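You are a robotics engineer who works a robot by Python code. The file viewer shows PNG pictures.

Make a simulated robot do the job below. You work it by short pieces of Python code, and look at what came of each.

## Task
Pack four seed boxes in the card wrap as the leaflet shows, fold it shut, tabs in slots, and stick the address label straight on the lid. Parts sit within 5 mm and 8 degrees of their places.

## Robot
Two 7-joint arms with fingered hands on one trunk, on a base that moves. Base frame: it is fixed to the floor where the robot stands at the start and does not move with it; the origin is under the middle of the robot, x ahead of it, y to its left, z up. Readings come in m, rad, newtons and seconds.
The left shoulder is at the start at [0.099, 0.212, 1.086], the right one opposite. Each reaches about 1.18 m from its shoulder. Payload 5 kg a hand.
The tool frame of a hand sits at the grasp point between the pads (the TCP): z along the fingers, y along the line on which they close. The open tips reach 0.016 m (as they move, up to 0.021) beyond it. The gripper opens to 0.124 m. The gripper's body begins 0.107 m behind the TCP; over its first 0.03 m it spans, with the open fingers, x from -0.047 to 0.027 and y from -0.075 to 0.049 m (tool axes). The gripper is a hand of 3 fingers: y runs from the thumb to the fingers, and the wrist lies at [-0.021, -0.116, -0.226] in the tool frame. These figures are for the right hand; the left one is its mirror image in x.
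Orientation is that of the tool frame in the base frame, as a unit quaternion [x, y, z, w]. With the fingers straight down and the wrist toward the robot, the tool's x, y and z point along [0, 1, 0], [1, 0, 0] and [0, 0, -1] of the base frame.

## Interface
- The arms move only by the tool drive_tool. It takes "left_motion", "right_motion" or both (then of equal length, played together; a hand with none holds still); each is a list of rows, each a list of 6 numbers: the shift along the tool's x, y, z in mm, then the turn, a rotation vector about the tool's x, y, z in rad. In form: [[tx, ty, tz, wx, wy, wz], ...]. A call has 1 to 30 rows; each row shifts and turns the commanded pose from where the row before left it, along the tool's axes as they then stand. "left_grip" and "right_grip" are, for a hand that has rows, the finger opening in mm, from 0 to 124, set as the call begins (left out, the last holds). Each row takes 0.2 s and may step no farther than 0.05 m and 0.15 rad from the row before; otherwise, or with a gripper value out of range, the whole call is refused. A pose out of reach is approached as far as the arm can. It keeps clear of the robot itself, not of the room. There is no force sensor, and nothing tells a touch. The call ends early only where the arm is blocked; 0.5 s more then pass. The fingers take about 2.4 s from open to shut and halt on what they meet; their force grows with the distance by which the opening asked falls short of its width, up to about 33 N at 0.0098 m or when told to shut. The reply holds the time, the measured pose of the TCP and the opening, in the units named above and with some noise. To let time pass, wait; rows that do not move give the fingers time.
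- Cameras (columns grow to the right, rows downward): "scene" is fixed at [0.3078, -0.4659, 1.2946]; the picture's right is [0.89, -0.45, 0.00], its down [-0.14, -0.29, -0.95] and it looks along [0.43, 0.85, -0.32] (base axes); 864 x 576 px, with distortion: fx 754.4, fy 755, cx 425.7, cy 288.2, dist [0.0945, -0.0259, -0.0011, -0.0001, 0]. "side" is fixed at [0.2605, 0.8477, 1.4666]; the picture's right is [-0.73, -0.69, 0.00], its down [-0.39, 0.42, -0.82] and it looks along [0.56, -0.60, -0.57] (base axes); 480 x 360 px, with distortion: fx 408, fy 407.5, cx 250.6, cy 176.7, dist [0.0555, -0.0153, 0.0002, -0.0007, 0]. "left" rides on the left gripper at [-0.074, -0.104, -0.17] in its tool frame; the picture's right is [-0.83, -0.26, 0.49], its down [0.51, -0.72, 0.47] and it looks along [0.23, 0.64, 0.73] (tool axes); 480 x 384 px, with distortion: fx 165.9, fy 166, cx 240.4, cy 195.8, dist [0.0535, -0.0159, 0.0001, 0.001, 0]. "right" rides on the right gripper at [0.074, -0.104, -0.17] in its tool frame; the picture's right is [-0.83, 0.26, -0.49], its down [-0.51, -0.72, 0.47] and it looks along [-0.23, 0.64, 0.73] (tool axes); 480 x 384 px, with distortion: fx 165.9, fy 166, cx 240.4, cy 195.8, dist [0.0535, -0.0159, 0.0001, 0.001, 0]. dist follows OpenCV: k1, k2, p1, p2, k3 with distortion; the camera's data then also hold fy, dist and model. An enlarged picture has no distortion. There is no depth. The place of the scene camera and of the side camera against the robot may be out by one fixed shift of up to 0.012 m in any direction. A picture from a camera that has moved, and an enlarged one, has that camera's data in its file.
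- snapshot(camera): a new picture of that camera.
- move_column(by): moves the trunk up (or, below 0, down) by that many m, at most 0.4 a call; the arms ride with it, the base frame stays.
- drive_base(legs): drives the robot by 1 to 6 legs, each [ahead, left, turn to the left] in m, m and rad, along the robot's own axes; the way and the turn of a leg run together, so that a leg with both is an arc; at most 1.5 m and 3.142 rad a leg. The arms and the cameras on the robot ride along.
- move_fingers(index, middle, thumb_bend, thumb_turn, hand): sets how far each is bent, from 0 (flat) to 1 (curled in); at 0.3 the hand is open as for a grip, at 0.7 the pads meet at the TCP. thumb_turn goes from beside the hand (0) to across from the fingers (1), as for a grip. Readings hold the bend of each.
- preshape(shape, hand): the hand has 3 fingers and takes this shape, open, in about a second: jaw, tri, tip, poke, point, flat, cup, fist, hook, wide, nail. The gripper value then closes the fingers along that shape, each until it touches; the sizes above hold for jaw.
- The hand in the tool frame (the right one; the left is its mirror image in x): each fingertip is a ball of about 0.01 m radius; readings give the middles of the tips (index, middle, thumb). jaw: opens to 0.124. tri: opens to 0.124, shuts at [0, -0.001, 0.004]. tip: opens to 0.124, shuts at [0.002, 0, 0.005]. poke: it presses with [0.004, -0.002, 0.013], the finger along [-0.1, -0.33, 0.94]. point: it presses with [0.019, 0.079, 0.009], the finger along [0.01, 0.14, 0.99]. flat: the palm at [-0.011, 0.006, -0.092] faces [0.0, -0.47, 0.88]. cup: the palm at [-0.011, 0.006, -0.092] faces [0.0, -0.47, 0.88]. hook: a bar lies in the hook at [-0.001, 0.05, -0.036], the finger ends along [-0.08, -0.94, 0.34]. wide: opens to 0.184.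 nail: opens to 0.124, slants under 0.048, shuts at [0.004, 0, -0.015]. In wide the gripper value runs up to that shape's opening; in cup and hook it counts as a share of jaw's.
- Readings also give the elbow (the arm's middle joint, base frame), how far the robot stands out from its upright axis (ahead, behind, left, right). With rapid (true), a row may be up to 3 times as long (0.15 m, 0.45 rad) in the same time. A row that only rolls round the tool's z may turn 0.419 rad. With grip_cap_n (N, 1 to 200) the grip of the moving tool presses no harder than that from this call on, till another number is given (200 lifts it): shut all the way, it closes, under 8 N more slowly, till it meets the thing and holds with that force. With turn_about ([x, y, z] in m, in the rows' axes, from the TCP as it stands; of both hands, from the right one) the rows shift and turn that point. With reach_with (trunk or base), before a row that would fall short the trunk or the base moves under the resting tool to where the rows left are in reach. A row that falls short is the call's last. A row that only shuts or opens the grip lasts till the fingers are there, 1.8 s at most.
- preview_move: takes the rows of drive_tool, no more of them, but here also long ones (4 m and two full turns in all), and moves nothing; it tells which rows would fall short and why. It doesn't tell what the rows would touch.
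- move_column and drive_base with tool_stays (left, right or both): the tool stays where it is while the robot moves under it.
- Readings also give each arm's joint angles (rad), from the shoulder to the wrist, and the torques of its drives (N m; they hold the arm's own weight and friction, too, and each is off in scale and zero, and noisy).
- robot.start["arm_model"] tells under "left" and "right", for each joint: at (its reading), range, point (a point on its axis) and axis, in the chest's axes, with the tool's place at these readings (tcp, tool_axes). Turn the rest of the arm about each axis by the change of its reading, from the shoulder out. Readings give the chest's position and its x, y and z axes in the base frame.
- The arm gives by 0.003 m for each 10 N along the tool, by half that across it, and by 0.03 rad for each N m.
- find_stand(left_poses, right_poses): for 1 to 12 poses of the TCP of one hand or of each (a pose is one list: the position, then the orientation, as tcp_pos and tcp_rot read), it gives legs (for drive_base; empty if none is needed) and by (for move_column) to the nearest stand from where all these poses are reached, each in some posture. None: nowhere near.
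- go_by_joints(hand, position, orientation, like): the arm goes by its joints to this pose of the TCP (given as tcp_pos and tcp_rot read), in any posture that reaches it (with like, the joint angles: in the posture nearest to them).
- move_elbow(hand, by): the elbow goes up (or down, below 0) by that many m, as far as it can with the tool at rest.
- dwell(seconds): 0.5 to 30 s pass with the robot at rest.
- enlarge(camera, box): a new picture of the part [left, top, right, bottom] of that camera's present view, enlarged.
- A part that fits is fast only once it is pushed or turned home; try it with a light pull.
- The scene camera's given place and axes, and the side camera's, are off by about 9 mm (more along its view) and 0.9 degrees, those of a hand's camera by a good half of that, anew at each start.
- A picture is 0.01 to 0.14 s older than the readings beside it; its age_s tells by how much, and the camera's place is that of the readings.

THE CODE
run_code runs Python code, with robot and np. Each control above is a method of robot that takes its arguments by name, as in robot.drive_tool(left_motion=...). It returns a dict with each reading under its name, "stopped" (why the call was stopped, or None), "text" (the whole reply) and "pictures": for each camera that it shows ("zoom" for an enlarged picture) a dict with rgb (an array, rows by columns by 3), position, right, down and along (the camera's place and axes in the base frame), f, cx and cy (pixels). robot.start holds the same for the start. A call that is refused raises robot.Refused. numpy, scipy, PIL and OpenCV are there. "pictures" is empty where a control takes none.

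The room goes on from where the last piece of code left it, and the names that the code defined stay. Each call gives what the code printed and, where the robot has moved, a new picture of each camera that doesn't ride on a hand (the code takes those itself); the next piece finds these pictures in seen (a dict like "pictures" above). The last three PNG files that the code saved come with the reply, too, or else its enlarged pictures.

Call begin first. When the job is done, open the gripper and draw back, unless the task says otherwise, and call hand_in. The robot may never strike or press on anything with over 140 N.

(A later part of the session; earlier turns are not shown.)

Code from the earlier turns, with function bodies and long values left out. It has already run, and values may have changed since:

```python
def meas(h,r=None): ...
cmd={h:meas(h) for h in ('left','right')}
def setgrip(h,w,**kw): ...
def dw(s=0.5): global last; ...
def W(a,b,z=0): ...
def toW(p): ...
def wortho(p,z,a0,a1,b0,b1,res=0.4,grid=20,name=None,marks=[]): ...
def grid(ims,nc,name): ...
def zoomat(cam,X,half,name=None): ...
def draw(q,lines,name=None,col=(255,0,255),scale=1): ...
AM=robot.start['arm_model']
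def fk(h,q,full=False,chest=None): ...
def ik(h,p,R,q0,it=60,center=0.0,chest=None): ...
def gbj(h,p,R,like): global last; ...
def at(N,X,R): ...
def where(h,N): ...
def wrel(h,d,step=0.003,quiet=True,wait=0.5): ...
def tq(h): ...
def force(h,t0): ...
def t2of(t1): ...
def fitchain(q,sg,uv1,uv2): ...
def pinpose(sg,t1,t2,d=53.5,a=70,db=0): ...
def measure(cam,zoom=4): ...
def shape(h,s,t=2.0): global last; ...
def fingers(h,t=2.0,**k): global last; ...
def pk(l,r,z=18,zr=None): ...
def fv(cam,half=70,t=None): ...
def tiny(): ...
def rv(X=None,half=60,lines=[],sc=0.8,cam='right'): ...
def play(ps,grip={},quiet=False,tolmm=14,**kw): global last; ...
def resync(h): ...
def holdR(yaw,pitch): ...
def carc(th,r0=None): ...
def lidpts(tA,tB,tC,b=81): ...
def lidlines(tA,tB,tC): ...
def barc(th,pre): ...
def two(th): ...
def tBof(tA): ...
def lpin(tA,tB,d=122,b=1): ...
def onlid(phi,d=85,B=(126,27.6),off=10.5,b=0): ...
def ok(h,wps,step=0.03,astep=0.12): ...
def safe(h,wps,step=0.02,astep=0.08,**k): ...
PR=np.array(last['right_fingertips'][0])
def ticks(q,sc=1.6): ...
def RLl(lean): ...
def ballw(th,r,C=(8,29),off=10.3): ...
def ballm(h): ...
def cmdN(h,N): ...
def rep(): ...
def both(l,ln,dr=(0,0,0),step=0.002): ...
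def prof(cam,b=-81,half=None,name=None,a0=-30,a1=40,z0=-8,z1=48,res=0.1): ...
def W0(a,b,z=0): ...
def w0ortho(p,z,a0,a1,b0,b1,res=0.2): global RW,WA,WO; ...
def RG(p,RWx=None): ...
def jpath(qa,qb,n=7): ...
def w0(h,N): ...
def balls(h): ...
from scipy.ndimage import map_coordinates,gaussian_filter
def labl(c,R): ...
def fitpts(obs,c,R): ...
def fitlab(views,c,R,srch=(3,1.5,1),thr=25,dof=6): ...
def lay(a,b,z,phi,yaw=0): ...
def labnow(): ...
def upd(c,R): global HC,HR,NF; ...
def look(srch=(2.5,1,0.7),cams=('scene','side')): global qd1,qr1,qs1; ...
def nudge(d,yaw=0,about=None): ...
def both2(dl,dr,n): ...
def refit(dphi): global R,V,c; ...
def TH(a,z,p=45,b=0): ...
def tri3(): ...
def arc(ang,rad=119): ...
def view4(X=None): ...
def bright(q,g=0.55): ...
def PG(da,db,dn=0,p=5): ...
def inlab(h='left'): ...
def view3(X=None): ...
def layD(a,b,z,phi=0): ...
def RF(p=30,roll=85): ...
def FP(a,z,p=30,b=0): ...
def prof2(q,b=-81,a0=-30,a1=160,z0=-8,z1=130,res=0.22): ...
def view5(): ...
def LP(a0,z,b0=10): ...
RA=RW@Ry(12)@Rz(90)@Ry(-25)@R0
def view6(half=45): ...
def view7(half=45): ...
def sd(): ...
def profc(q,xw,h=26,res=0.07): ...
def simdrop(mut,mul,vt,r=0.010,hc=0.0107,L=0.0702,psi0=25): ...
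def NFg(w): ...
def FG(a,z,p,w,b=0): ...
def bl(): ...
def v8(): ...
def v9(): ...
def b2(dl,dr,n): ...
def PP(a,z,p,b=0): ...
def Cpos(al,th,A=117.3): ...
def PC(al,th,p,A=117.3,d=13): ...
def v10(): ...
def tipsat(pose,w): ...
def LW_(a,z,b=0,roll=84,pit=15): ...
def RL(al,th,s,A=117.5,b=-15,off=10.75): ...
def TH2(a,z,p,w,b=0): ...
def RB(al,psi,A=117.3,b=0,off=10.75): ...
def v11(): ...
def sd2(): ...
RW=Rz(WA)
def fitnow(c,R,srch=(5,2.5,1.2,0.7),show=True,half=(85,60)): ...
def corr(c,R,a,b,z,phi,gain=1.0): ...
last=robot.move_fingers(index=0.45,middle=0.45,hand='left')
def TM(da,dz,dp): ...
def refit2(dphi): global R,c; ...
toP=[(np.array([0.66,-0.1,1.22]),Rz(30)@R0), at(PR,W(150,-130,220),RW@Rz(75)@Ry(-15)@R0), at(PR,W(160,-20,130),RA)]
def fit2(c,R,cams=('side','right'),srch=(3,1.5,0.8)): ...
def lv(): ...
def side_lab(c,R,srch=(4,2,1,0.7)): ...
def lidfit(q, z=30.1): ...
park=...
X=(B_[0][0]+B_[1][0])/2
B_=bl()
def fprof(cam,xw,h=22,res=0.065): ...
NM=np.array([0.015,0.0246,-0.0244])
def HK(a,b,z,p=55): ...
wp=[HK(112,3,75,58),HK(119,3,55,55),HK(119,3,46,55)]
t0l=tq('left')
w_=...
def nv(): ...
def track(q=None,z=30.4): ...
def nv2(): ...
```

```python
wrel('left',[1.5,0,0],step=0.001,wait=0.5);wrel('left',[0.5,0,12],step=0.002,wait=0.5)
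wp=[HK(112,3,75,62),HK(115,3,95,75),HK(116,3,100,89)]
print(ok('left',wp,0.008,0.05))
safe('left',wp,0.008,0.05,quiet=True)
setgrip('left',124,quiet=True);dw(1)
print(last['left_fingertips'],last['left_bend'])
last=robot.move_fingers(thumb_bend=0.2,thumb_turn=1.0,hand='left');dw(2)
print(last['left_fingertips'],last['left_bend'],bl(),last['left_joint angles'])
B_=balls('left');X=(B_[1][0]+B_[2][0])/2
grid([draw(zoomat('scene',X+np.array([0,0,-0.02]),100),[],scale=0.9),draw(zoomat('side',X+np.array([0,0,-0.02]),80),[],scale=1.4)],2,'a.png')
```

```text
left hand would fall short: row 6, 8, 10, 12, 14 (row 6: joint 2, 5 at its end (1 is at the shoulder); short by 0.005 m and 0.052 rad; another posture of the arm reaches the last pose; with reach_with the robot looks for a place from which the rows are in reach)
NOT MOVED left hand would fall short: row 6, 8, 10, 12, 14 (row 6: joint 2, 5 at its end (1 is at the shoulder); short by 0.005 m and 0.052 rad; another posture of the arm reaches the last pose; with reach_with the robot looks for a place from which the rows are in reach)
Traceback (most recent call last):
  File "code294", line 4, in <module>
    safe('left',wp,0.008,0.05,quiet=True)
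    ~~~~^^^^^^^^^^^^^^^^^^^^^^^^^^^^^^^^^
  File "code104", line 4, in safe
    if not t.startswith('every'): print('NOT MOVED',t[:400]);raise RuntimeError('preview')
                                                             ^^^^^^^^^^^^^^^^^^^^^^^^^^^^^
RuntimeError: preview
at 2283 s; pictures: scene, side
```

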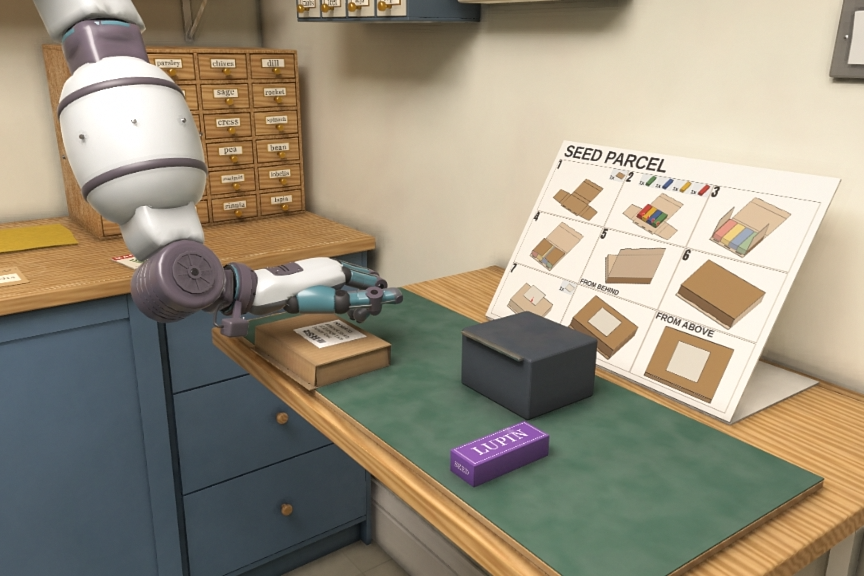

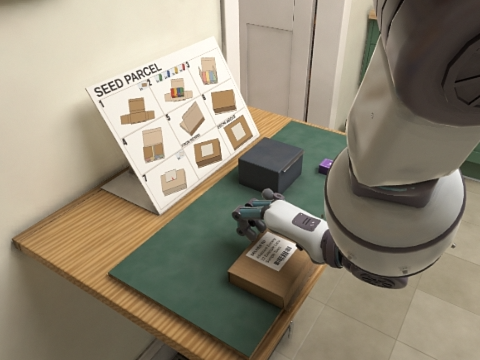

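```python
r=robot.dwell(seconds=0.5)
print(r['text'])
```

```text
time: 2283.6
left_tcp_pos: [0.6417, 0.4175, 0.9089]
left_tcp_rot: [0.606, 0.736, 0.234, 0.19]
left_gripper_width: 0.0275
left_shape: hook
left_bend: [0.75, 0.73, 0.76, 0.13]
left_fingertips: [[-0.0111, 0.0229, -0.031], [0.0148, 0.0256, -0.0236], [-0.0616, 0.0597, -0.0511]]
left_joint angles: [-0.59, 2.272, 0.009, 2.213, 2.777, 1.269, -0.524]
left_joint torques: [30.82, 14.25, 10.53, -2.69, -1.25, 1.74, -0.4]
left_elbow: [0.3364, 0.5781, 1.426]
right_tcp_pos: [0.6191, -0.3711, 1.1958]
right_tcp_rot: [0.643, 0.766, 0.003, -0.002]
right_gripper_width: 0.0
right_shape: poke
right_bend: [0.71, 0.93, 1.0, 1.0]
right_fingertips: [[0.0054, 0.001, 0.0038], [-0.013, -0.0041, -0.0569], [0.0078, -0.0036, -0.0503]]
right_joint angles: [2.615, 1.398, -1.948, 2.128, 1.452, -1.18, 0.599]
right_joint torques: [16.39, -15.3, 25.07, -3.89, -0.05, 0.31, 0.23]
right_elbow: [0.1596, -0.6761, 1.3461]
trunk travel left (down, up): [-0.475, 0.088]
robot x, y, heading: [0.0009, 0.0045, -0.001]
stands out: [0.69, 0.26, 0.673, 0.762]
chest position: [0.0424, -0.0, 1.2919]
chest axes: [[0.9205, 0.0, -0.3907], [0.0, 1.0, 0.0], [0.3907, 0.0, 0.9205]]
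at 2284 s; pictures: scene, side
```

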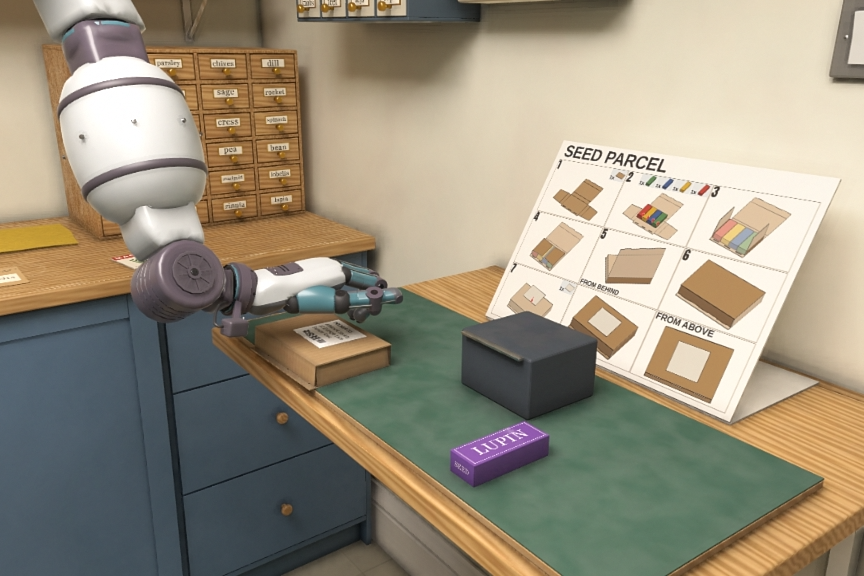

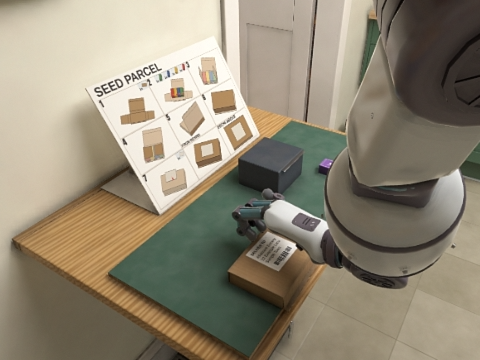

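```python
np.set_printoptions(suppress=True,precision=3)
print('RA in W',RW.T@RA); print('PR',PR)
for p,R in toP: print(toW(p).round(0),(RW.T@R)[:,2].round(2))
print('park',[(toW(p).round(0)) for p,R in park])
print('left tips',bl(), where('left',NM))
m=meas('left');print('left cam',toW(m[0]+m[1]@np.array([-0.074,-0.104,-0.17])).round(0),'wrist',toW(m[0]+m[1]@np.array([0.021,-0.116,-0.226])).round(0))
p,R=at(PR,W(60,-68,40),RA)
for nm,v in dict(cam=[0.074,-0.104,-0.17],wrist=[-0.021,-0.116,-0.226],palm=[-0.011,0.006,-0.092],mid=[-0.013,-0.004,-0.057],th=[0.0078,-0.0036,-0.05],c1=[-0.037,-0.069,-0.1],c2=[0.03,0.052,-0.1],c3=[-0.037,0.052,-0.1],c4=[0.03,-0.069,-0.1]).items():
    print(nm,toW(p+R@np.array(v)).round(0))
q=track()
nv()
```

```text
RA in W [[-0.978  0.105 -0.18 ]
 [ 0.019  0.904  0.426]
 [ 0.208  0.413 -0.887]]
PR [0.004 0.002 0.004]
[  21. -524.  329.] [ 0.  0. -1.]
[ 153. -133.  223.] [ 0.07  0.25 -0.97]
[164. -23. 132.] [-0.18  0.43 -0.89]
park [array([139., -15.,  82.]), array([164., -23., 132.]), array([ 153., -133.,  223.]), array([  21., -524.,  329.]), array([ -69., -781.,  309.])]
left tips [array([102.1, -23.6,  56.2]), array([108.4,   2.3,  51.8]), array([120.8, -74.2,  93.6])] [107.1   2.5  51.9]
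left cam [-81. -87.  97.] wrist [-124.    7.  136.]
cam [  12. -236.  165.]
wrist [ 114. -273.  190.]
palm [  92. -105.  123.]
mid [ 87. -99.  88.]
th [ 65. -95.  86.]
c1 [ 111. -177.   94.]
c2 [ 59. -66. 158.]
c3 [124. -67. 144.]
c4 [  46. -175.  108.]
lid far 110.7 (centre 55.2) | label centre a 67.0 b -3.1 yaw -1.6/-2.0 | off 11.8
at 2284 s; pictures: a.png
```

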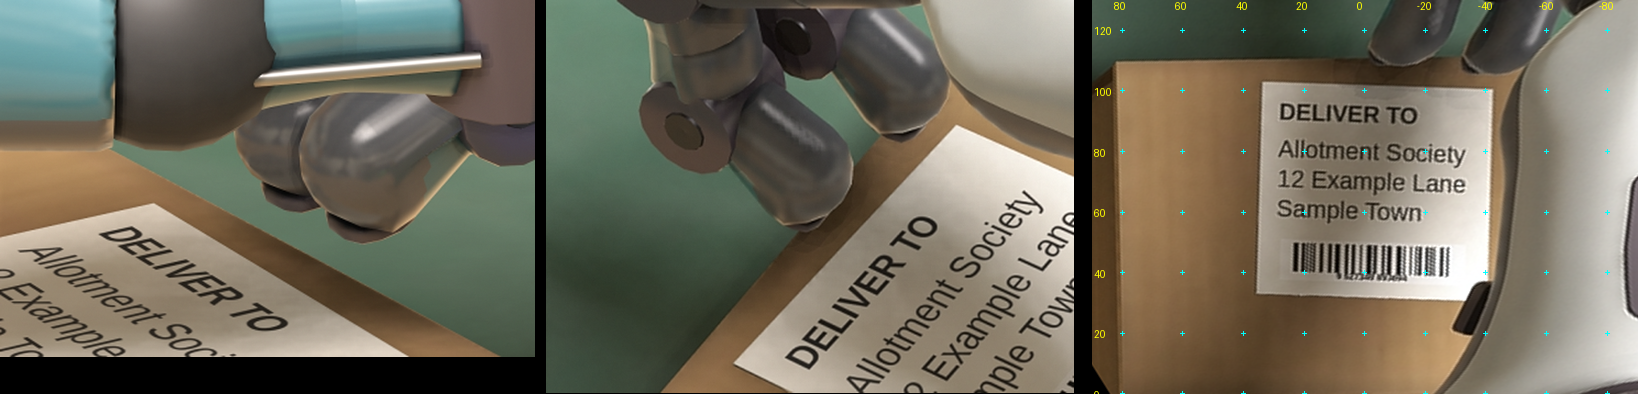

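```python
lim=np.array(AM['left']['range']);print(lim)
NO=np.array([0.0156,0.0464,-0.0142])
def HO(a,b,z,p=89): return at(NO,W(a,b,z),RG(p,RW))
rng=np.random.default_rng(0)
qn=np.array(last['left_joint angles'])
sols=[]
p,R=HO(108,3,42)
for i in range(120):
    q0=lim[:,0]+rng.random(7)*(lim[:,1]-lim[:,0]) if i else qn
    q,e=ik('left',p,R,q0,it=90,center=0.2)
    if e<1e-3:
        mg=np.minimum(q-lim[:,0],lim[:,1]-q).min()
        _,_,ps,ax=fk('left',q,True)
        sols.append((mg,q,ps[3]))
sols.sort(key=lambda s:-s[0])
out=[]
for s in sols:
    if all(np.abs(s[1]-o[1]).max()>0.4 for o in out): out.append(s)
for s in out[:10]: print(round(s[0],2),s[1].round(2),s[2].round(2),'dist',np.abs(s[1]-qn).round(1))
```

```text
[[-1.152  2.967]
 [-0.401  2.566]
 [-2.566  2.566]
 [ 0.035  2.513]
 [-2.862  2.862]
 [-2.007  2.007]
 [-3.002  3.002]]
0.32 [ 1.58  1.44 -1.5   2.19 -2.43  1.02 -1.93] [0.15 0.68 1.25] dist [2.2 0.8 1.5 0.  5.2 0.2 1.4]
0.32 [ 0.91  1.4  -0.77  2.19 -2.43  1.1  -2.03] [0.14 0.68 1.2 ] dist [1.5 0.9 0.8 0.  5.2 0.2 1.5]
0.32 [-0.36  1.95  0.24  2.19 -2.5   0.78 -1.55] [0.21 0.65 1.39] dist [0.2 0.3 0.2 0.  5.3 0.5 1. ]
0.32 [ 1.56  1.44 -1.48  2.19  0.71 -1.02  1.21] [0.15 0.68 1.25] dist [2.2 0.8 1.5 0.  2.1 2.3 1.7]
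0.32 [ 1.98  1.44 -1.93  2.19  0.7  -0.99  1.26] [0.16 0.68 1.27] dist [2.6 0.8 1.9 0.  2.1 2.3 1.8]
0.32 [-0.69  1.76  0.69  2.19 -2.45  0.92 -1.78] [0.17 0.68 1.31] dist [0.1 0.5 0.7 0.  5.2 0.3 1.3]
0.32 [ 0.98  1.41 -0.85  2.19  0.71 -1.09  1.13] [0.14 0.68 1.21] dist [1.6 0.9 0.9 0.  2.1 2.4 1.7]
0.32 [ 0.6   1.28 -0.39  2.19  0.69 -1.19  0.99] [0.12 0.67 1.15] dist [1.2 1.  0.4 0.  2.1 2.5 1.5]
0.32 [-0.29  2.16  0.05  2.19  0.51 -0.66  1.88] [0.26 0.61 1.47] dist [0.3 0.1 0.  0.  2.3 1.9 2.4]
0.32 [ 0.44  0.79  0.06  2.19  0.56 -1.51  0.55] [0.11 0.55 0.95] dist [1.  1.5 0.1 0.  2.2 2.8 1.1]
at 2284 s; pictures: none, as the robot has not moved
```

```python
resync('left')
wps=[HK(100,3,100,55),HK(60,3,200,55)]
print(ok('left',wps))
safe('left',wps,0.025,0.1,quiet=True)
print(last['left_joint angles'],where('left',NM))
```

```text
resync left [0.1 0.6 0. ]
every row is in reach
[-0.094, 2.423, -0.288, 2.47, 2.868, 1.169, -0.459] [ 59.1   2.6 202.1]
at 2287 s; pictures: scene, side
```

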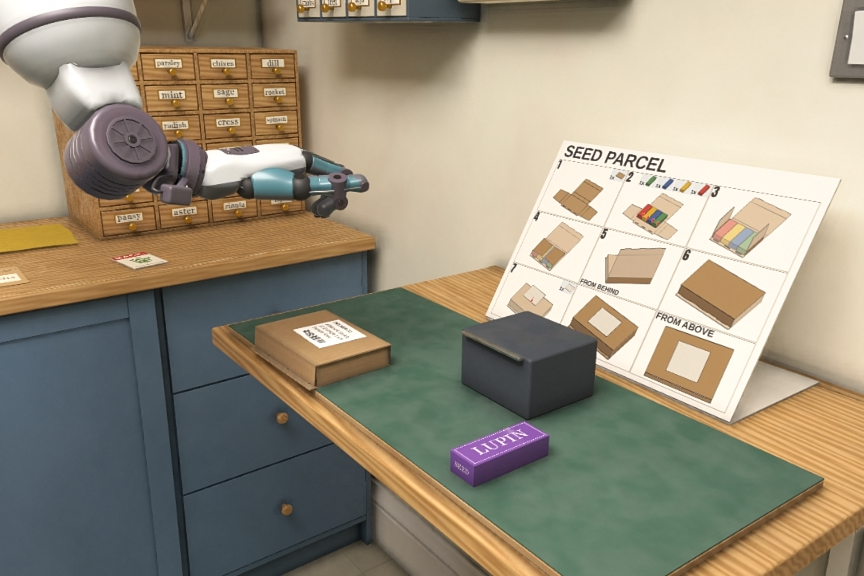

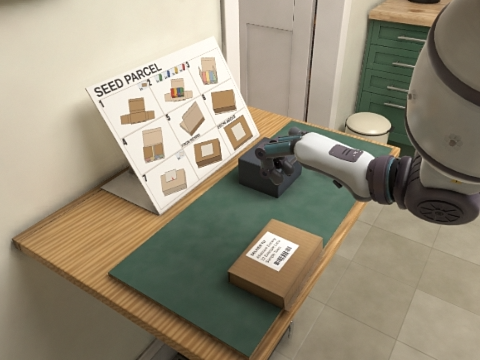

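```python
qn=np.array(last['left_joint angles'])
p,R=HO(110,3,200)
cands=[]
for q0 in [[0.98,1.41,-0.85,2.19,0.71,-1.09,1.13],[-0.29,2.16,0.05,2.19,0.51,-0.66,1.88],[0.6,1.28,-0.39,2.19,0.69,-1.19,0.99],[0.2,1.8,-0.2,2.19,0.7,-0.9,1.4]]:
    q,e=ik('left',p,R,q0,it=90)
    tr=np.array([toW(fk('left',qn+(q-qn)*s)[0]) for s in np.linspace(0,1,9)])
    print(q.round(2),round(e,4));print(tr.round(0).T)
    cands.append(q)
```

```text
[ 1.19  1.44 -0.7   2.24  1.01 -1.31  0.98] 0.0
[[  53.   45.   20.  -10.  -34.  -38.  -21.   17.   64.]
 [ -13.  -60.  -94. -112. -112.  -97.  -72.  -42.  -13.]
 [ 168.  188.  203.  206.  194.  175.  159.  160.  185.]]
[ 0.1   2.44 -0.15  2.24  0.92 -0.43  1.72] 0.0002
[[  53.   50.   28.   -1.  -24.  -32.  -20.   14.   64.]
 [ -13.  -85. -137. -162. -163. -141. -104.  -58.  -13.]
 [ 168.  178.  183.  180.  170.  158.  151.  158.  185.]]
[ 0.85  1.32 -0.29  2.24  0.97 -1.43  0.9 ] 0.0
[[  53.   42.   13.  -20.  -42.  -41.  -17.   23.   64.]
 [ -13.  -82. -130. -153. -151. -129.  -95.  -54.  -13.]
 [ 168.  180.  194.  198.  189.  173.  161.  164.  185.]]
[ 0.11  1.95  0.13  2.24  1.08 -0.89  1.25] 0.0
[[  53.   44.   18.  -14.  -36.  -40.  -22.   15.   64.]
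 [ -13.  -97. -157. -187. -189. -168. -128.  -75.  -13.]
 [ 168.  170.  175.  176.  169.  159.  152.  159.  185.]]
at 2287 s; pictures: none, as the robot has not moved
```

```python
gbj('left',p,R,cands[0])
dw(0.5);resync('left')
setgrip('left',124,quiet=True);dw(1.0)
print(last['left_bend'],last['left_fingertips'])
last=robot.move_fingers(hand='left',thumb_bend=0.25,thumb_turn=1.0);dw(1.5)
print(last['left_bend'],last['left_fingertips'],bl(),last['left_joint angles'])
```

```text
None
left t=2292.1 pos [0.605 0.41  1.077] err mm [-0.7 -0.5  1.1] deg [-0.1  0.   0.2] w 0.0275 q [ 1.12  1.43 -0.63  2.24  1.   -1.32  0.98]
resync left [ 0.   0.2 -1. ]
[0.6, 0.52, 0.76, 0.13] [[-0.0111, 0.0411, -0.0198], [0.0143, 0.0475, -0.0122], [-0.0616, 0.0597, -0.0511]]
[0.6, 0.52, 0.33, 0.57] [[-0.0111, 0.0411, -0.0198], [0.0143, 0.0475, -0.0122], [-0.0766, -0.0753, -0.0195]] [array([103.9, -23.9, 206.7]), array([110.4,   1.5, 199.2]), array([-12.2, -89.8, 204.3])] [1.121, 1.426, -0.63, 2.239, 1.002, -1.326, 0.981]
at 2298 s; pictures: scene, side
```

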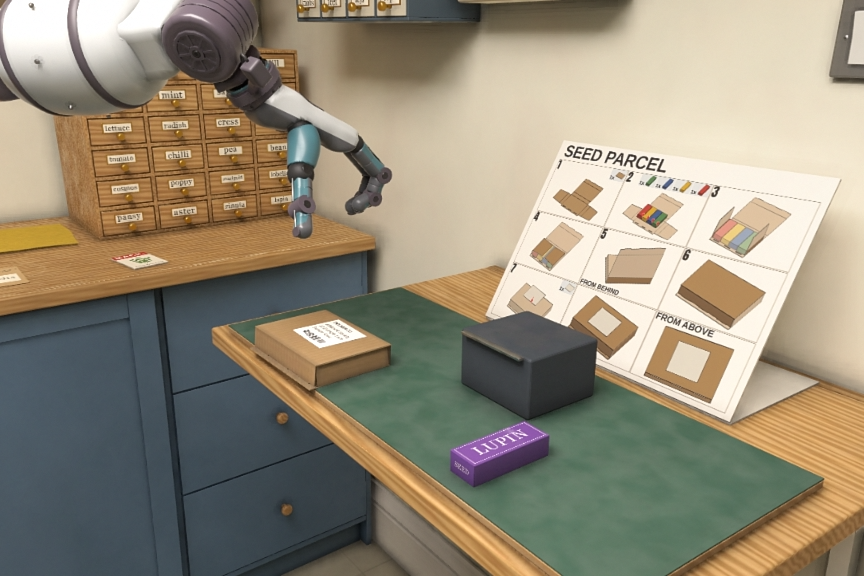

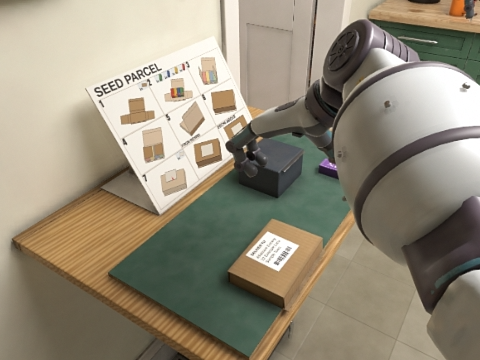

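```python
dw(1.0);print(last['left_bend'],last['left_fingertips'])
for i in range(3):
    last=robot.move_fingers(hand='left',thumb_bend=0.25,thumb_turn=1.0);dw(1.0)
    print(last['left_bend'],last['left_fingertips'],bl())
```

```text
[0.6, 0.52, 0.3, 0.8] [[-0.0111, 0.0411, -0.0198], [0.0143, 0.0475, -0.0122], [-0.0334, -0.0806, -0.0023]]
[0.6, 0.52, 0.34, 0.97] [[-0.0111, 0.0411, -0.0198], [0.0143, 0.0475, -0.0122], [-0.0002, -0.0783, 0.0005]] [array([103.9, -23.9, 206.7]), array([110.4,   1.5, 199.2]), array([-15.1, -13.5, 184.1])]
[0.6, 0.52, 0.34, 0.97] [[-0.0111, 0.0411, -0.0198], [0.0143, 0.0475, -0.0122], [-0.0002, -0.0783, 0.0005]] [array([103.9, -23.9, 206.7]), array([110.4,   1.5, 199.2]), array([-15.1, -13.5, 184.1])]
[0.6, 0.52, 0.34, 0.97] [[-0.0111, 0.0411, -0.0198], [0.0143, 0.0475, -0.0122], [-0.0002, -0.0783, 0.0005]] [array([103.9, -23.9, 206.7]), array([110.4,   1.5, 199.2]), array([-15.1, -13.5, 184.1])]
at 2305 s; pictures: scene, side
```

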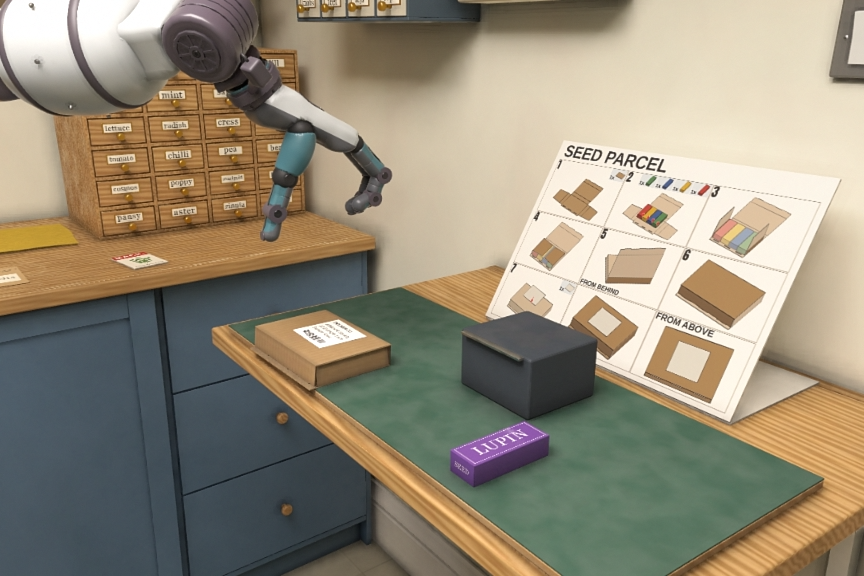

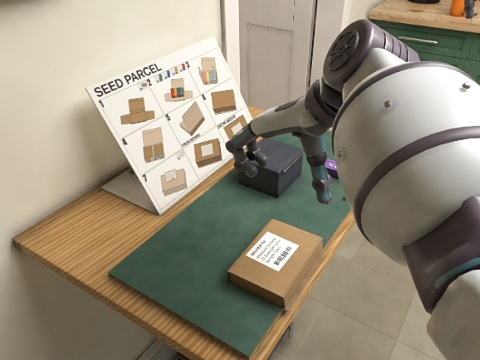

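```python
for tb in [0.28,0.31,0.34,0.37,0.40,0.22]:
    last=robot.move_fingers(hand='left',thumb_bend=tb);dw(0.8)
    print(tb,last['left_bend'],last['left_fingertips'][2],bl()[2])
X=balls('left')[1][0]
grid([draw(zoomat('scene',X,30),[],scale=0.8),draw(zoomat('left',X,40),[],scale=1.2)],2,'a.png')
```

```text
0.28 [0.6, 0.52, 0.34, 0.97] [0.0002, -0.0746, 0.0006] [-11.4 -13.1 184. ]
0.31 [0.6, 0.52, 0.34, 0.98] [0.0002, -0.0706, 0.0025] [ -7.3 -13.1 182.2]
0.34 [0.6, 0.52, 0.34, 0.98] [0.0001, -0.0671, 0.0036] [ -3.8 -13.2 181.2]
0.37 [0.6, 0.52, 0.38, 0.98] [0.0003, -0.0618, 0.0034] [  1.5 -12.9 181.5]
0.4 [0.6, 0.52, 0.41, 0.99] [0.0004, -0.0571, 0.0041] [  6.2 -12.8 180.9]
0.22 [0.6, 0.52, 0.33, 0.97] [0.0001, -0.0801, -0.0014] [-16.9 -13.2 185.9]
at 2315 s; pictures: scene, side, a.png
```

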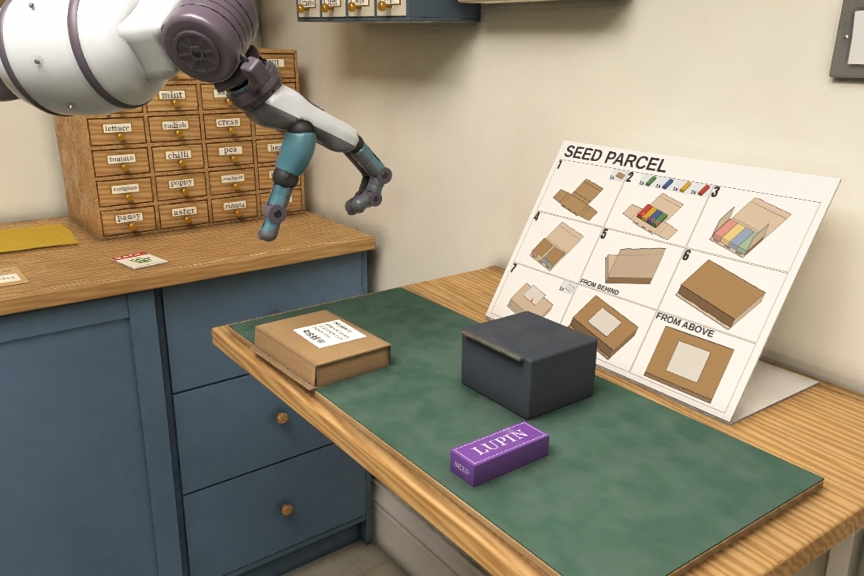

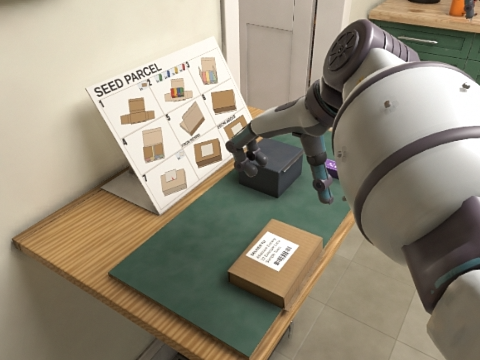

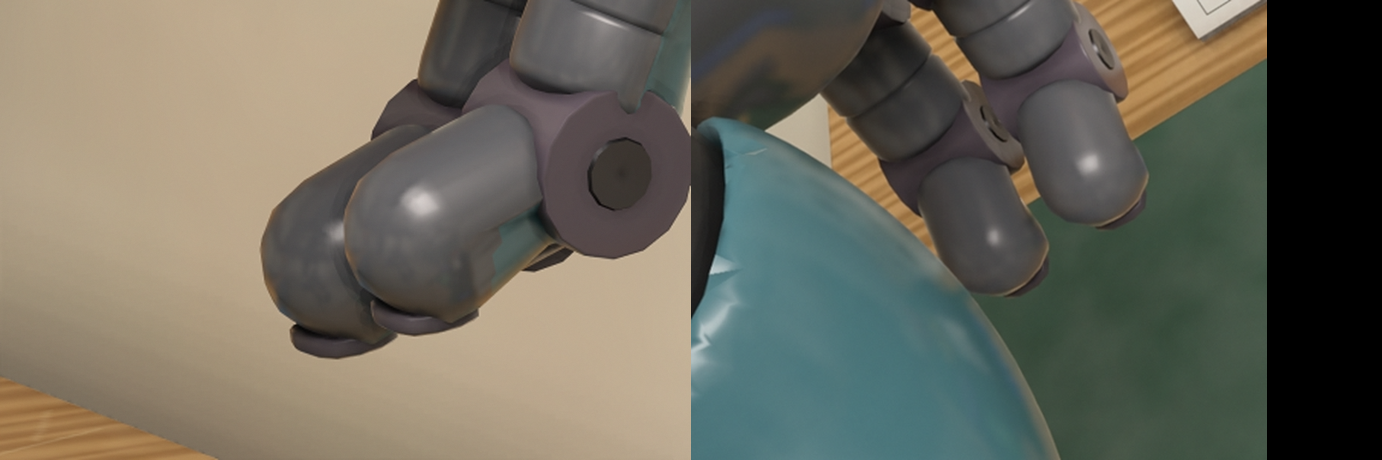

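```python
NO=np.array(last['left_fingertips'][1]);print(NO)
safe('left',[HO(109,-2,100),HO(109,-2,52)],0.015,0.1,quiet=True);dw(0.6)
print(bl(),last['left_joint angles'])
def nv3():
    Xn=balls('left')[1][0]+np.array([0,0,-0.008]);Xt=balls('left')[2][0]
    qd=zoomat('side',W(70,0,30),65)
    grid([draw(zoomat('scene',Xn,18),[],scale=0.6),draw(zoomat('scene',Xt,30),[],scale=0.6),draw(zoomat('side',Xn,22),[],scale=1.1)],3,'a.png')
    return qd
qd=nv3();track();
```

```text
[ 0.014  0.048 -0.012]
[array([102.1, -28. ,  58.5]), array([108.8,  -2.6,  51. ]), array([-18.7, -16. ,  38.2])] [0.944, 1.396, -0.787, 2.199, 0.726, -1.112, 1.105]
lid far 110.7 (centre 55.2) | label centre a 67.0 b -3.1 yaw -1.6/-2.0 | off 11.8
at 2318 s; pictures: scene, side, a.png
```

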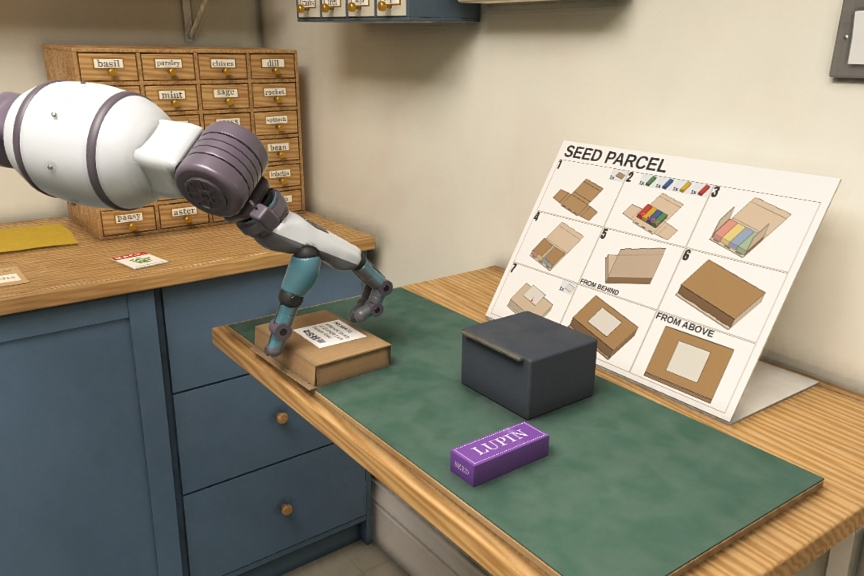

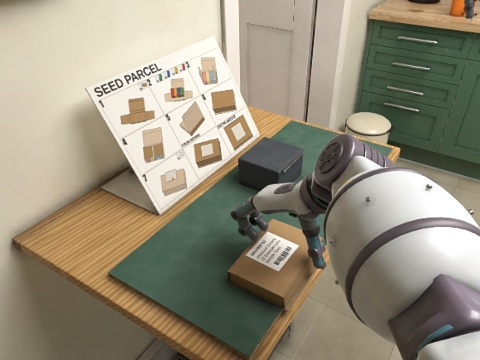

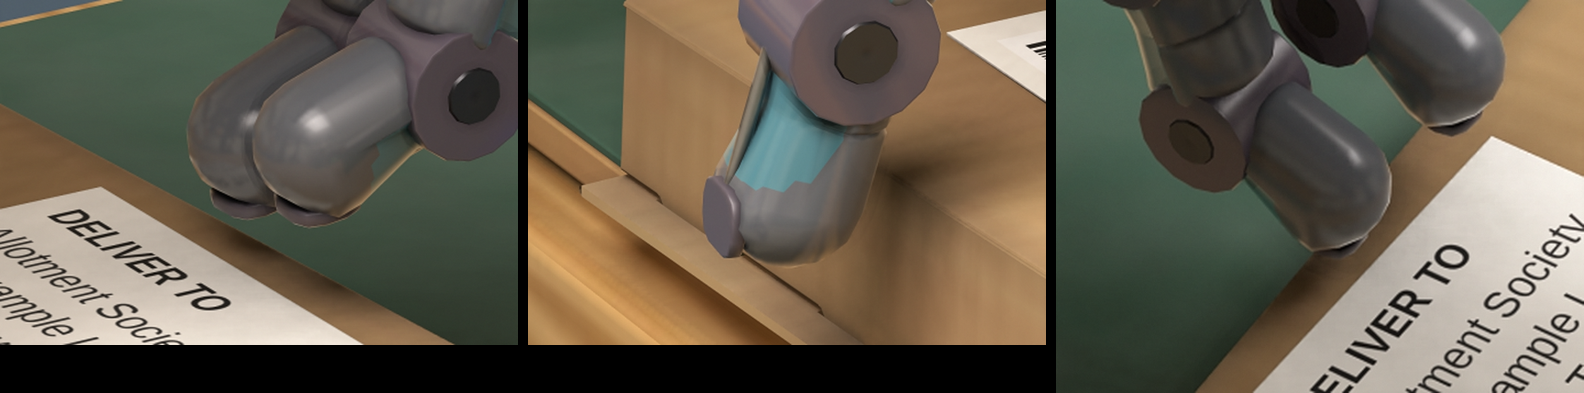

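```python
wrel('left',[0.0008,0,-0.005],0.003);t0=tq('left');print(bl()[1])
for i in range(6):
    wrel('left',[0,0,-0.001],0.003,wait=0.6);print(bl()[1],bl()[2],force('left',t0),toW(cmd['left'][0]+cmd['left'][1]@NO).round(1))
qd=nv3()
```

```text
[108.7  -2.6  51.2]
[108.8  -2.6  51.1] [-18.7 -16.   38.5] [-1.1  0.2  0.6] [109.  -2.  52.]
[108.8  -2.6  51.1] [-18.7 -16.   38.5] [-0.2 -0.  -0.1] [109.  -2.  52.]
[108.8  -2.6  51.1] [-18.7 -16.   38.5] [ 0.8 -0.1 -0.1] [109.  -2.  52.]
[108.8  -2.6  51.1] [-18.7 -16.   38.5] [ 0.1  0.  -0. ] [109.  -2.  52.]
[108.8  -2.6  51.1] [-18.7 -16.   38.5] [ 0.6 -0.1 -0.4] [109.  -2.  52.]
[108.8  -2.6  51.1] [-18.7 -16.   38.5] [ 0.   0.1 -0. ] [109.  -2.  52.]
at 2325 s; pictures: scene, side, a.png
```

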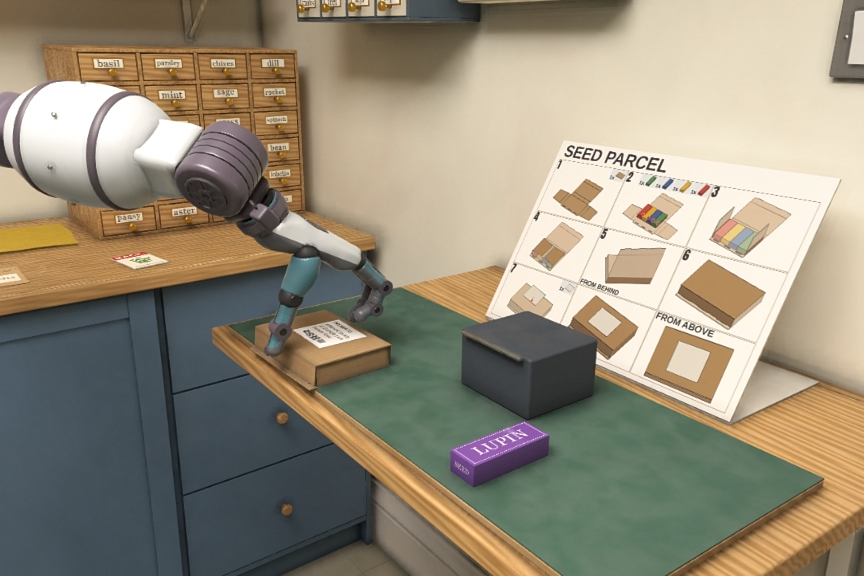

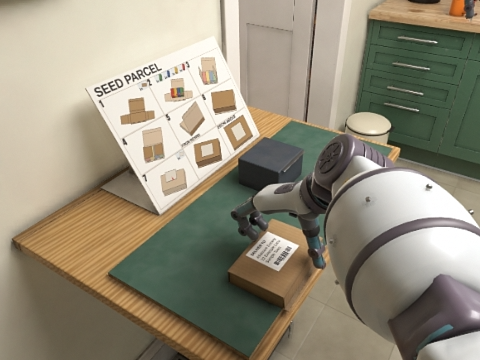

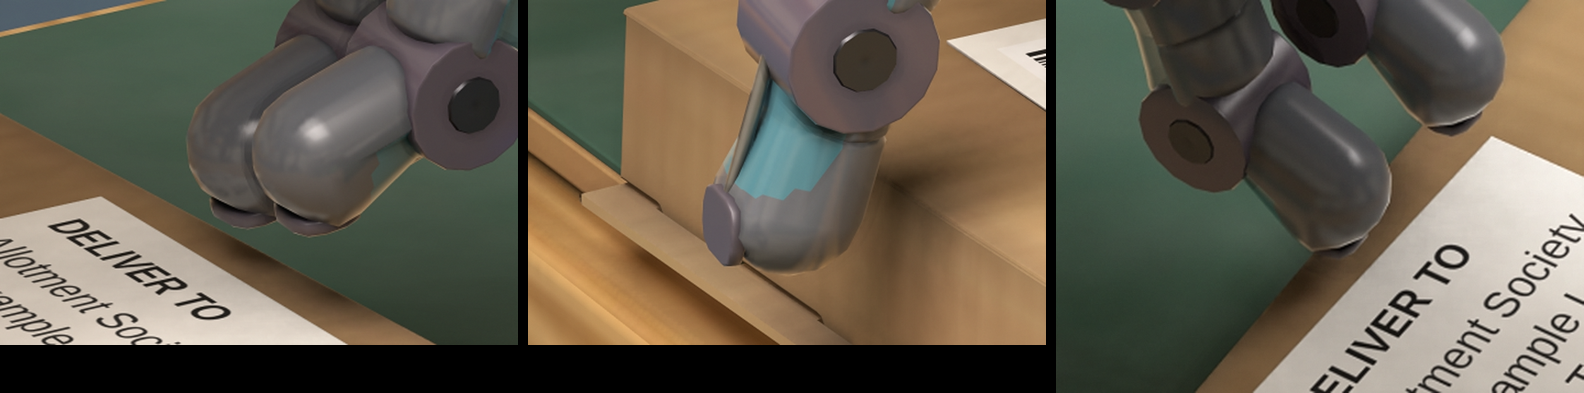

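```python
wrel('left',[1.0,0,-6],0.003);t0=tq('left');print(bl()[1])
def st(): print('nail',bl()[1],'thumb',bl()[2],'F',force('left',t0),'cmd',toW(cmd['left'][0]+cmd['left'][1]@NO).round(1))
for i in range(5):
    wrel('left',[0,0,-1],0.003,wait=0.6);st()
qd=nv3()
```

```text
[110.2  -0.9  47. ]
nail [109.5  -2.   44.5] thumb [-18.  -15.4  31.9] F [-0.2  1.   0.8] cmd [110.  -2.  45.]
nail [110.1  -0.7  42.4] thumb [-17.4 -14.2  29.6] F [0.3 0.3 0.1] cmd [110.  -2.  44.]
nail [110.8  -1.6  42.5] thumb [-16.7 -15.   29.9] F [-0.8  1.4  1.1] cmd [110.  -2.  43.]
nail [110.6  -1.9  41.3] thumb [-16.9 -15.3  28.3] F [2.2 0.2 1.4] cmd [110.  -2.  42.]
nail [110.5  -1.7  41.4] thumb [-17.  -15.5  28.2] F [1.  0.2 1.7] cmd [110.  -2.  41.]
at 2331 s; pictures: scene, side, a.png
```

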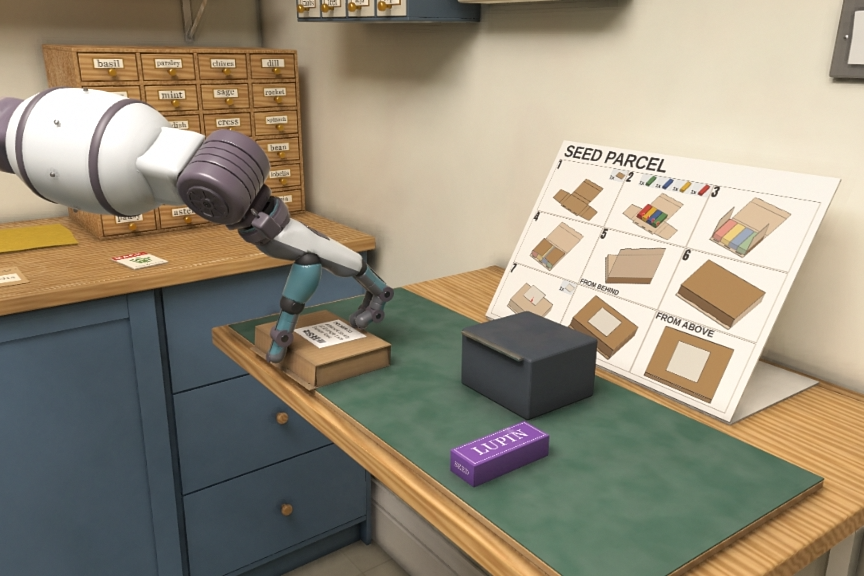

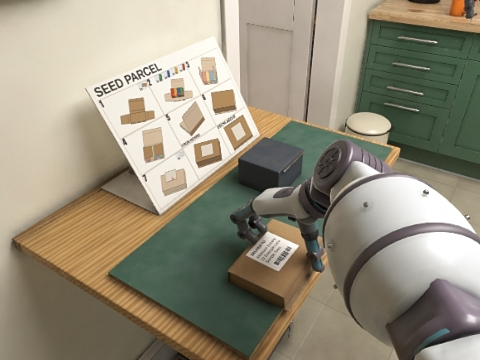

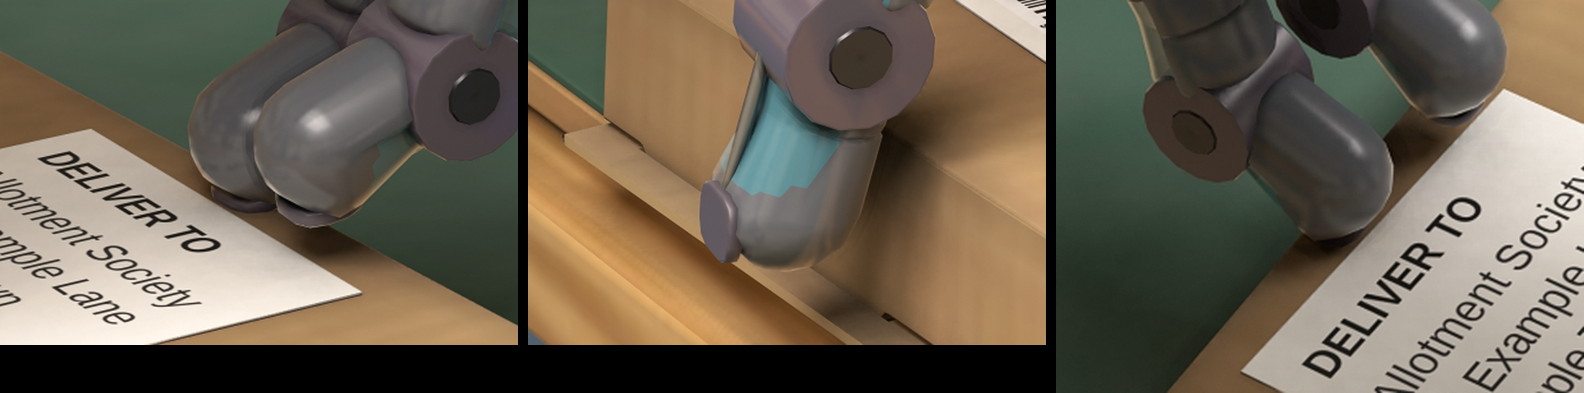

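```python
wrel('left',[-1.5,0,-1.2],0.003,wait=0.6);st()
wrel('left',[-1.0,0,-0.5],0.003,wait=0.6);st()
def thumb(tb):
    global last
    last=robot.move_fingers(hand='left',thumb_bend=tb);dw(0.6);print('tb',tb,end=' ');st()
for tb in [0.25,0.28]:
    thumb(tb);track()
qd=nv3()
```

```text
nail [108.6  -1.9  42.2] thumb [-17.8 -16.4  26.8] F [2.1 0.1 4.1] cmd [108.5  -2.   39.8]
nail [106.3  -3.3  42.5] thumb [-20.1 -17.8  26.9] F [3.4 0.2 3.7] cmd [107.5  -2.   39.3]
tb 0.25 nail [106.1  -3.4  42.5] thumb [-16.7 -18.   25.5] F [2.5 0.2 4.1] cmd [107.5  -2.   39.3]
lid far 110.3 (centre 54.8) | label centre a 66.6 b -3.2 yaw -1.6/-2.0 | off 11.8
tb 0.28 nail [106.   -3.3  42.5] thumb [-15.4 -17.9  25. ] F [1.8 0.8 4. ] cmd [107.5  -2.   39.3]
lid far 110.2 (centre 54.7) | label centre a 66.5 b -3.2 yaw -1.8/-2.0 | off 11.8
at 2336 s; pictures: scene, side, a.png
```

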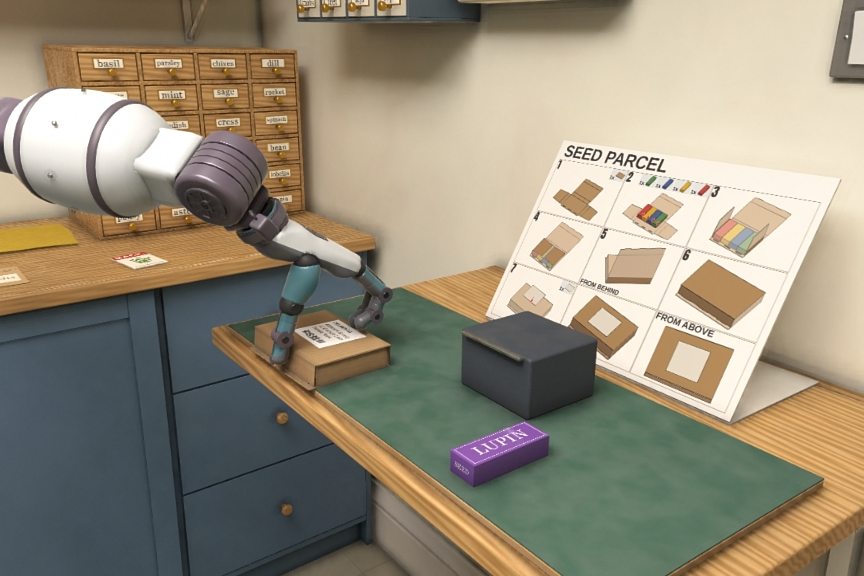

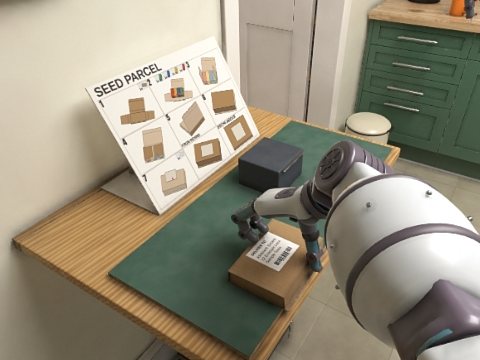

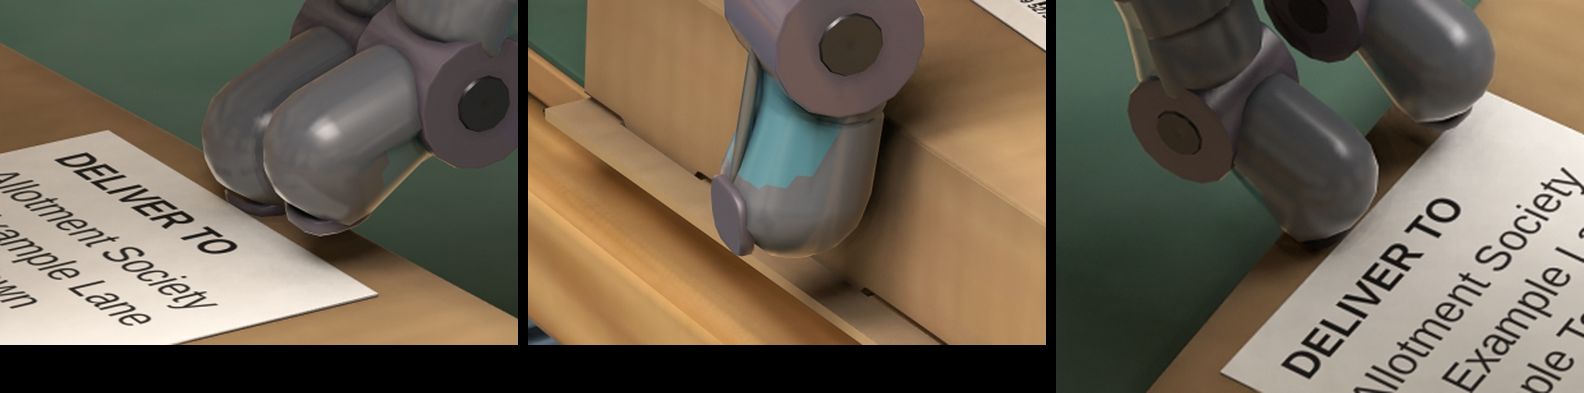

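```python
for tb in [0.31,0.33,0.35]:
    thumb(tb);print(last['left_fingertips'][1:]);track()
qd=nv3()
```

```text
tb 0.31 nail [108.5  -1.9  41.8] thumb [ -9.5 -16.4  23.1] F [0.7 0.1 4.1] cmd [107.5  -2.   39.3]
[[0.0149, 0.0486, -0.0126], [-0.0003, -0.0698, 0.0032]]
lid far 110.3 (centre 54.8) | label centre a 66.6 b -3.3 yaw -1.6/-2.0 | off 11.8
tb 0.33 nail [107.6  -2.   41.8] thumb [-11.  -17.1  24. ] F [0.6 0.9 4.5] cmd [107.5  -2.   39.3]
[[0.0148, 0.0471, -0.0127], [-0.0011, -0.0718, 0.0022]]
lid far 110.2 (centre 54.7) | label centre a 66.5 b -3.3 yaw -1.6/-2.0 | off 11.8
tb 0.35 nail [111.8  -2.6  42.5] thumb [ -5.6 -15.3  23.5] F [3.3 0.  4.6] cmd [107.5  -2.   39.3]
[[0.0154, 0.0509, -0.0128], [0.0023, -0.0669, 0.0033]]
lid far 115.4 (centre 59.9) | label centre a 71.9 b -3.2 yaw -1.4/-1.8 | off 12.0
at 2341 s; pictures: scene, side, a.png
```

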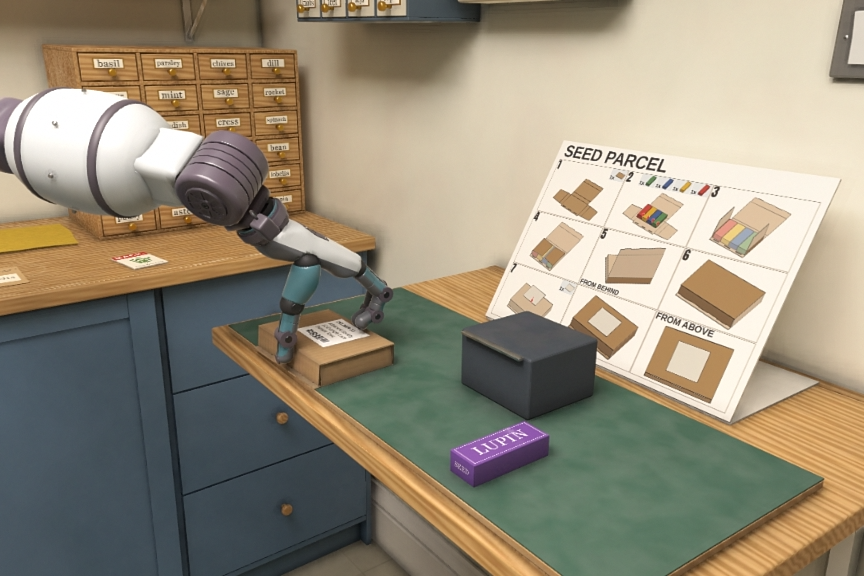

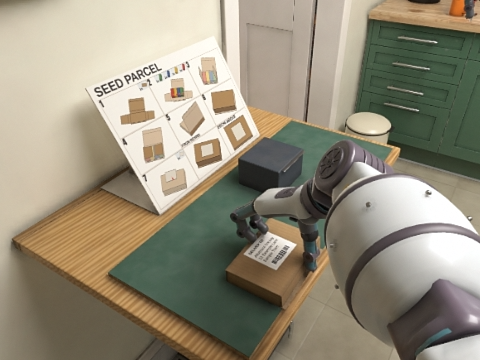

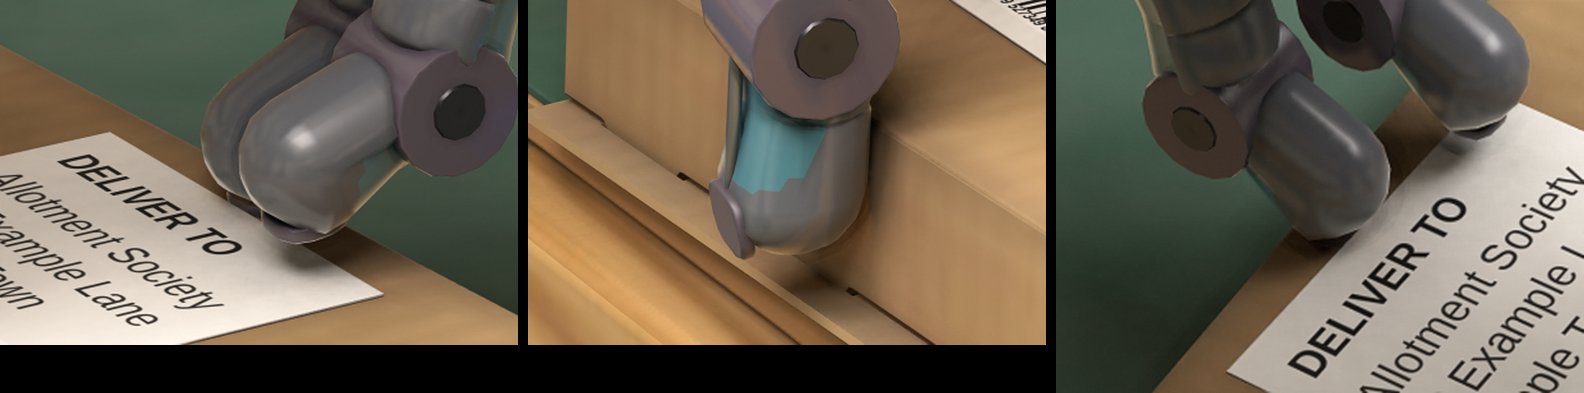

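```python
for tb in [0.37,0.39]:
    thumb(tb);print(last['left_fingertips'][1:],last['left_bend']);track()
qd=nv3()
```

```text
tb 0.37 nail [107.4  -3.5  40.7] thumb [ -2.  -18.6  21. ] F [1.4 0.3 4.1] cmd [107.5  -2.   39.3]
[[0.0151, 0.0477, -0.0132], [-0.0006, -0.062, 0.0039]] [0.6, 0.51, 0.37, 0.98]
lid far 119.9 (centre 64.4) | label centre a 68.6 b -5.0 yaw 2.0/2.0 | off 4.2
tb 0.39 nail [107.3  -3.5  40.7] thumb [  0.4 -18.1  20.6] F [0.9 0.2 4. ] cmd [107.5  -2.   39.3]
[[0.0151, 0.0477, -0.0132], [-0.0001, -0.0595, 0.0044]] [0.6, 0.51, 0.39, 0.99]
lid far 120.2 (centre 64.7) | label centre a 68.6 b -5.0 yaw 2.0/2.0 | off 3.9
at 2345 s; pictures: scene, side, a.png
```

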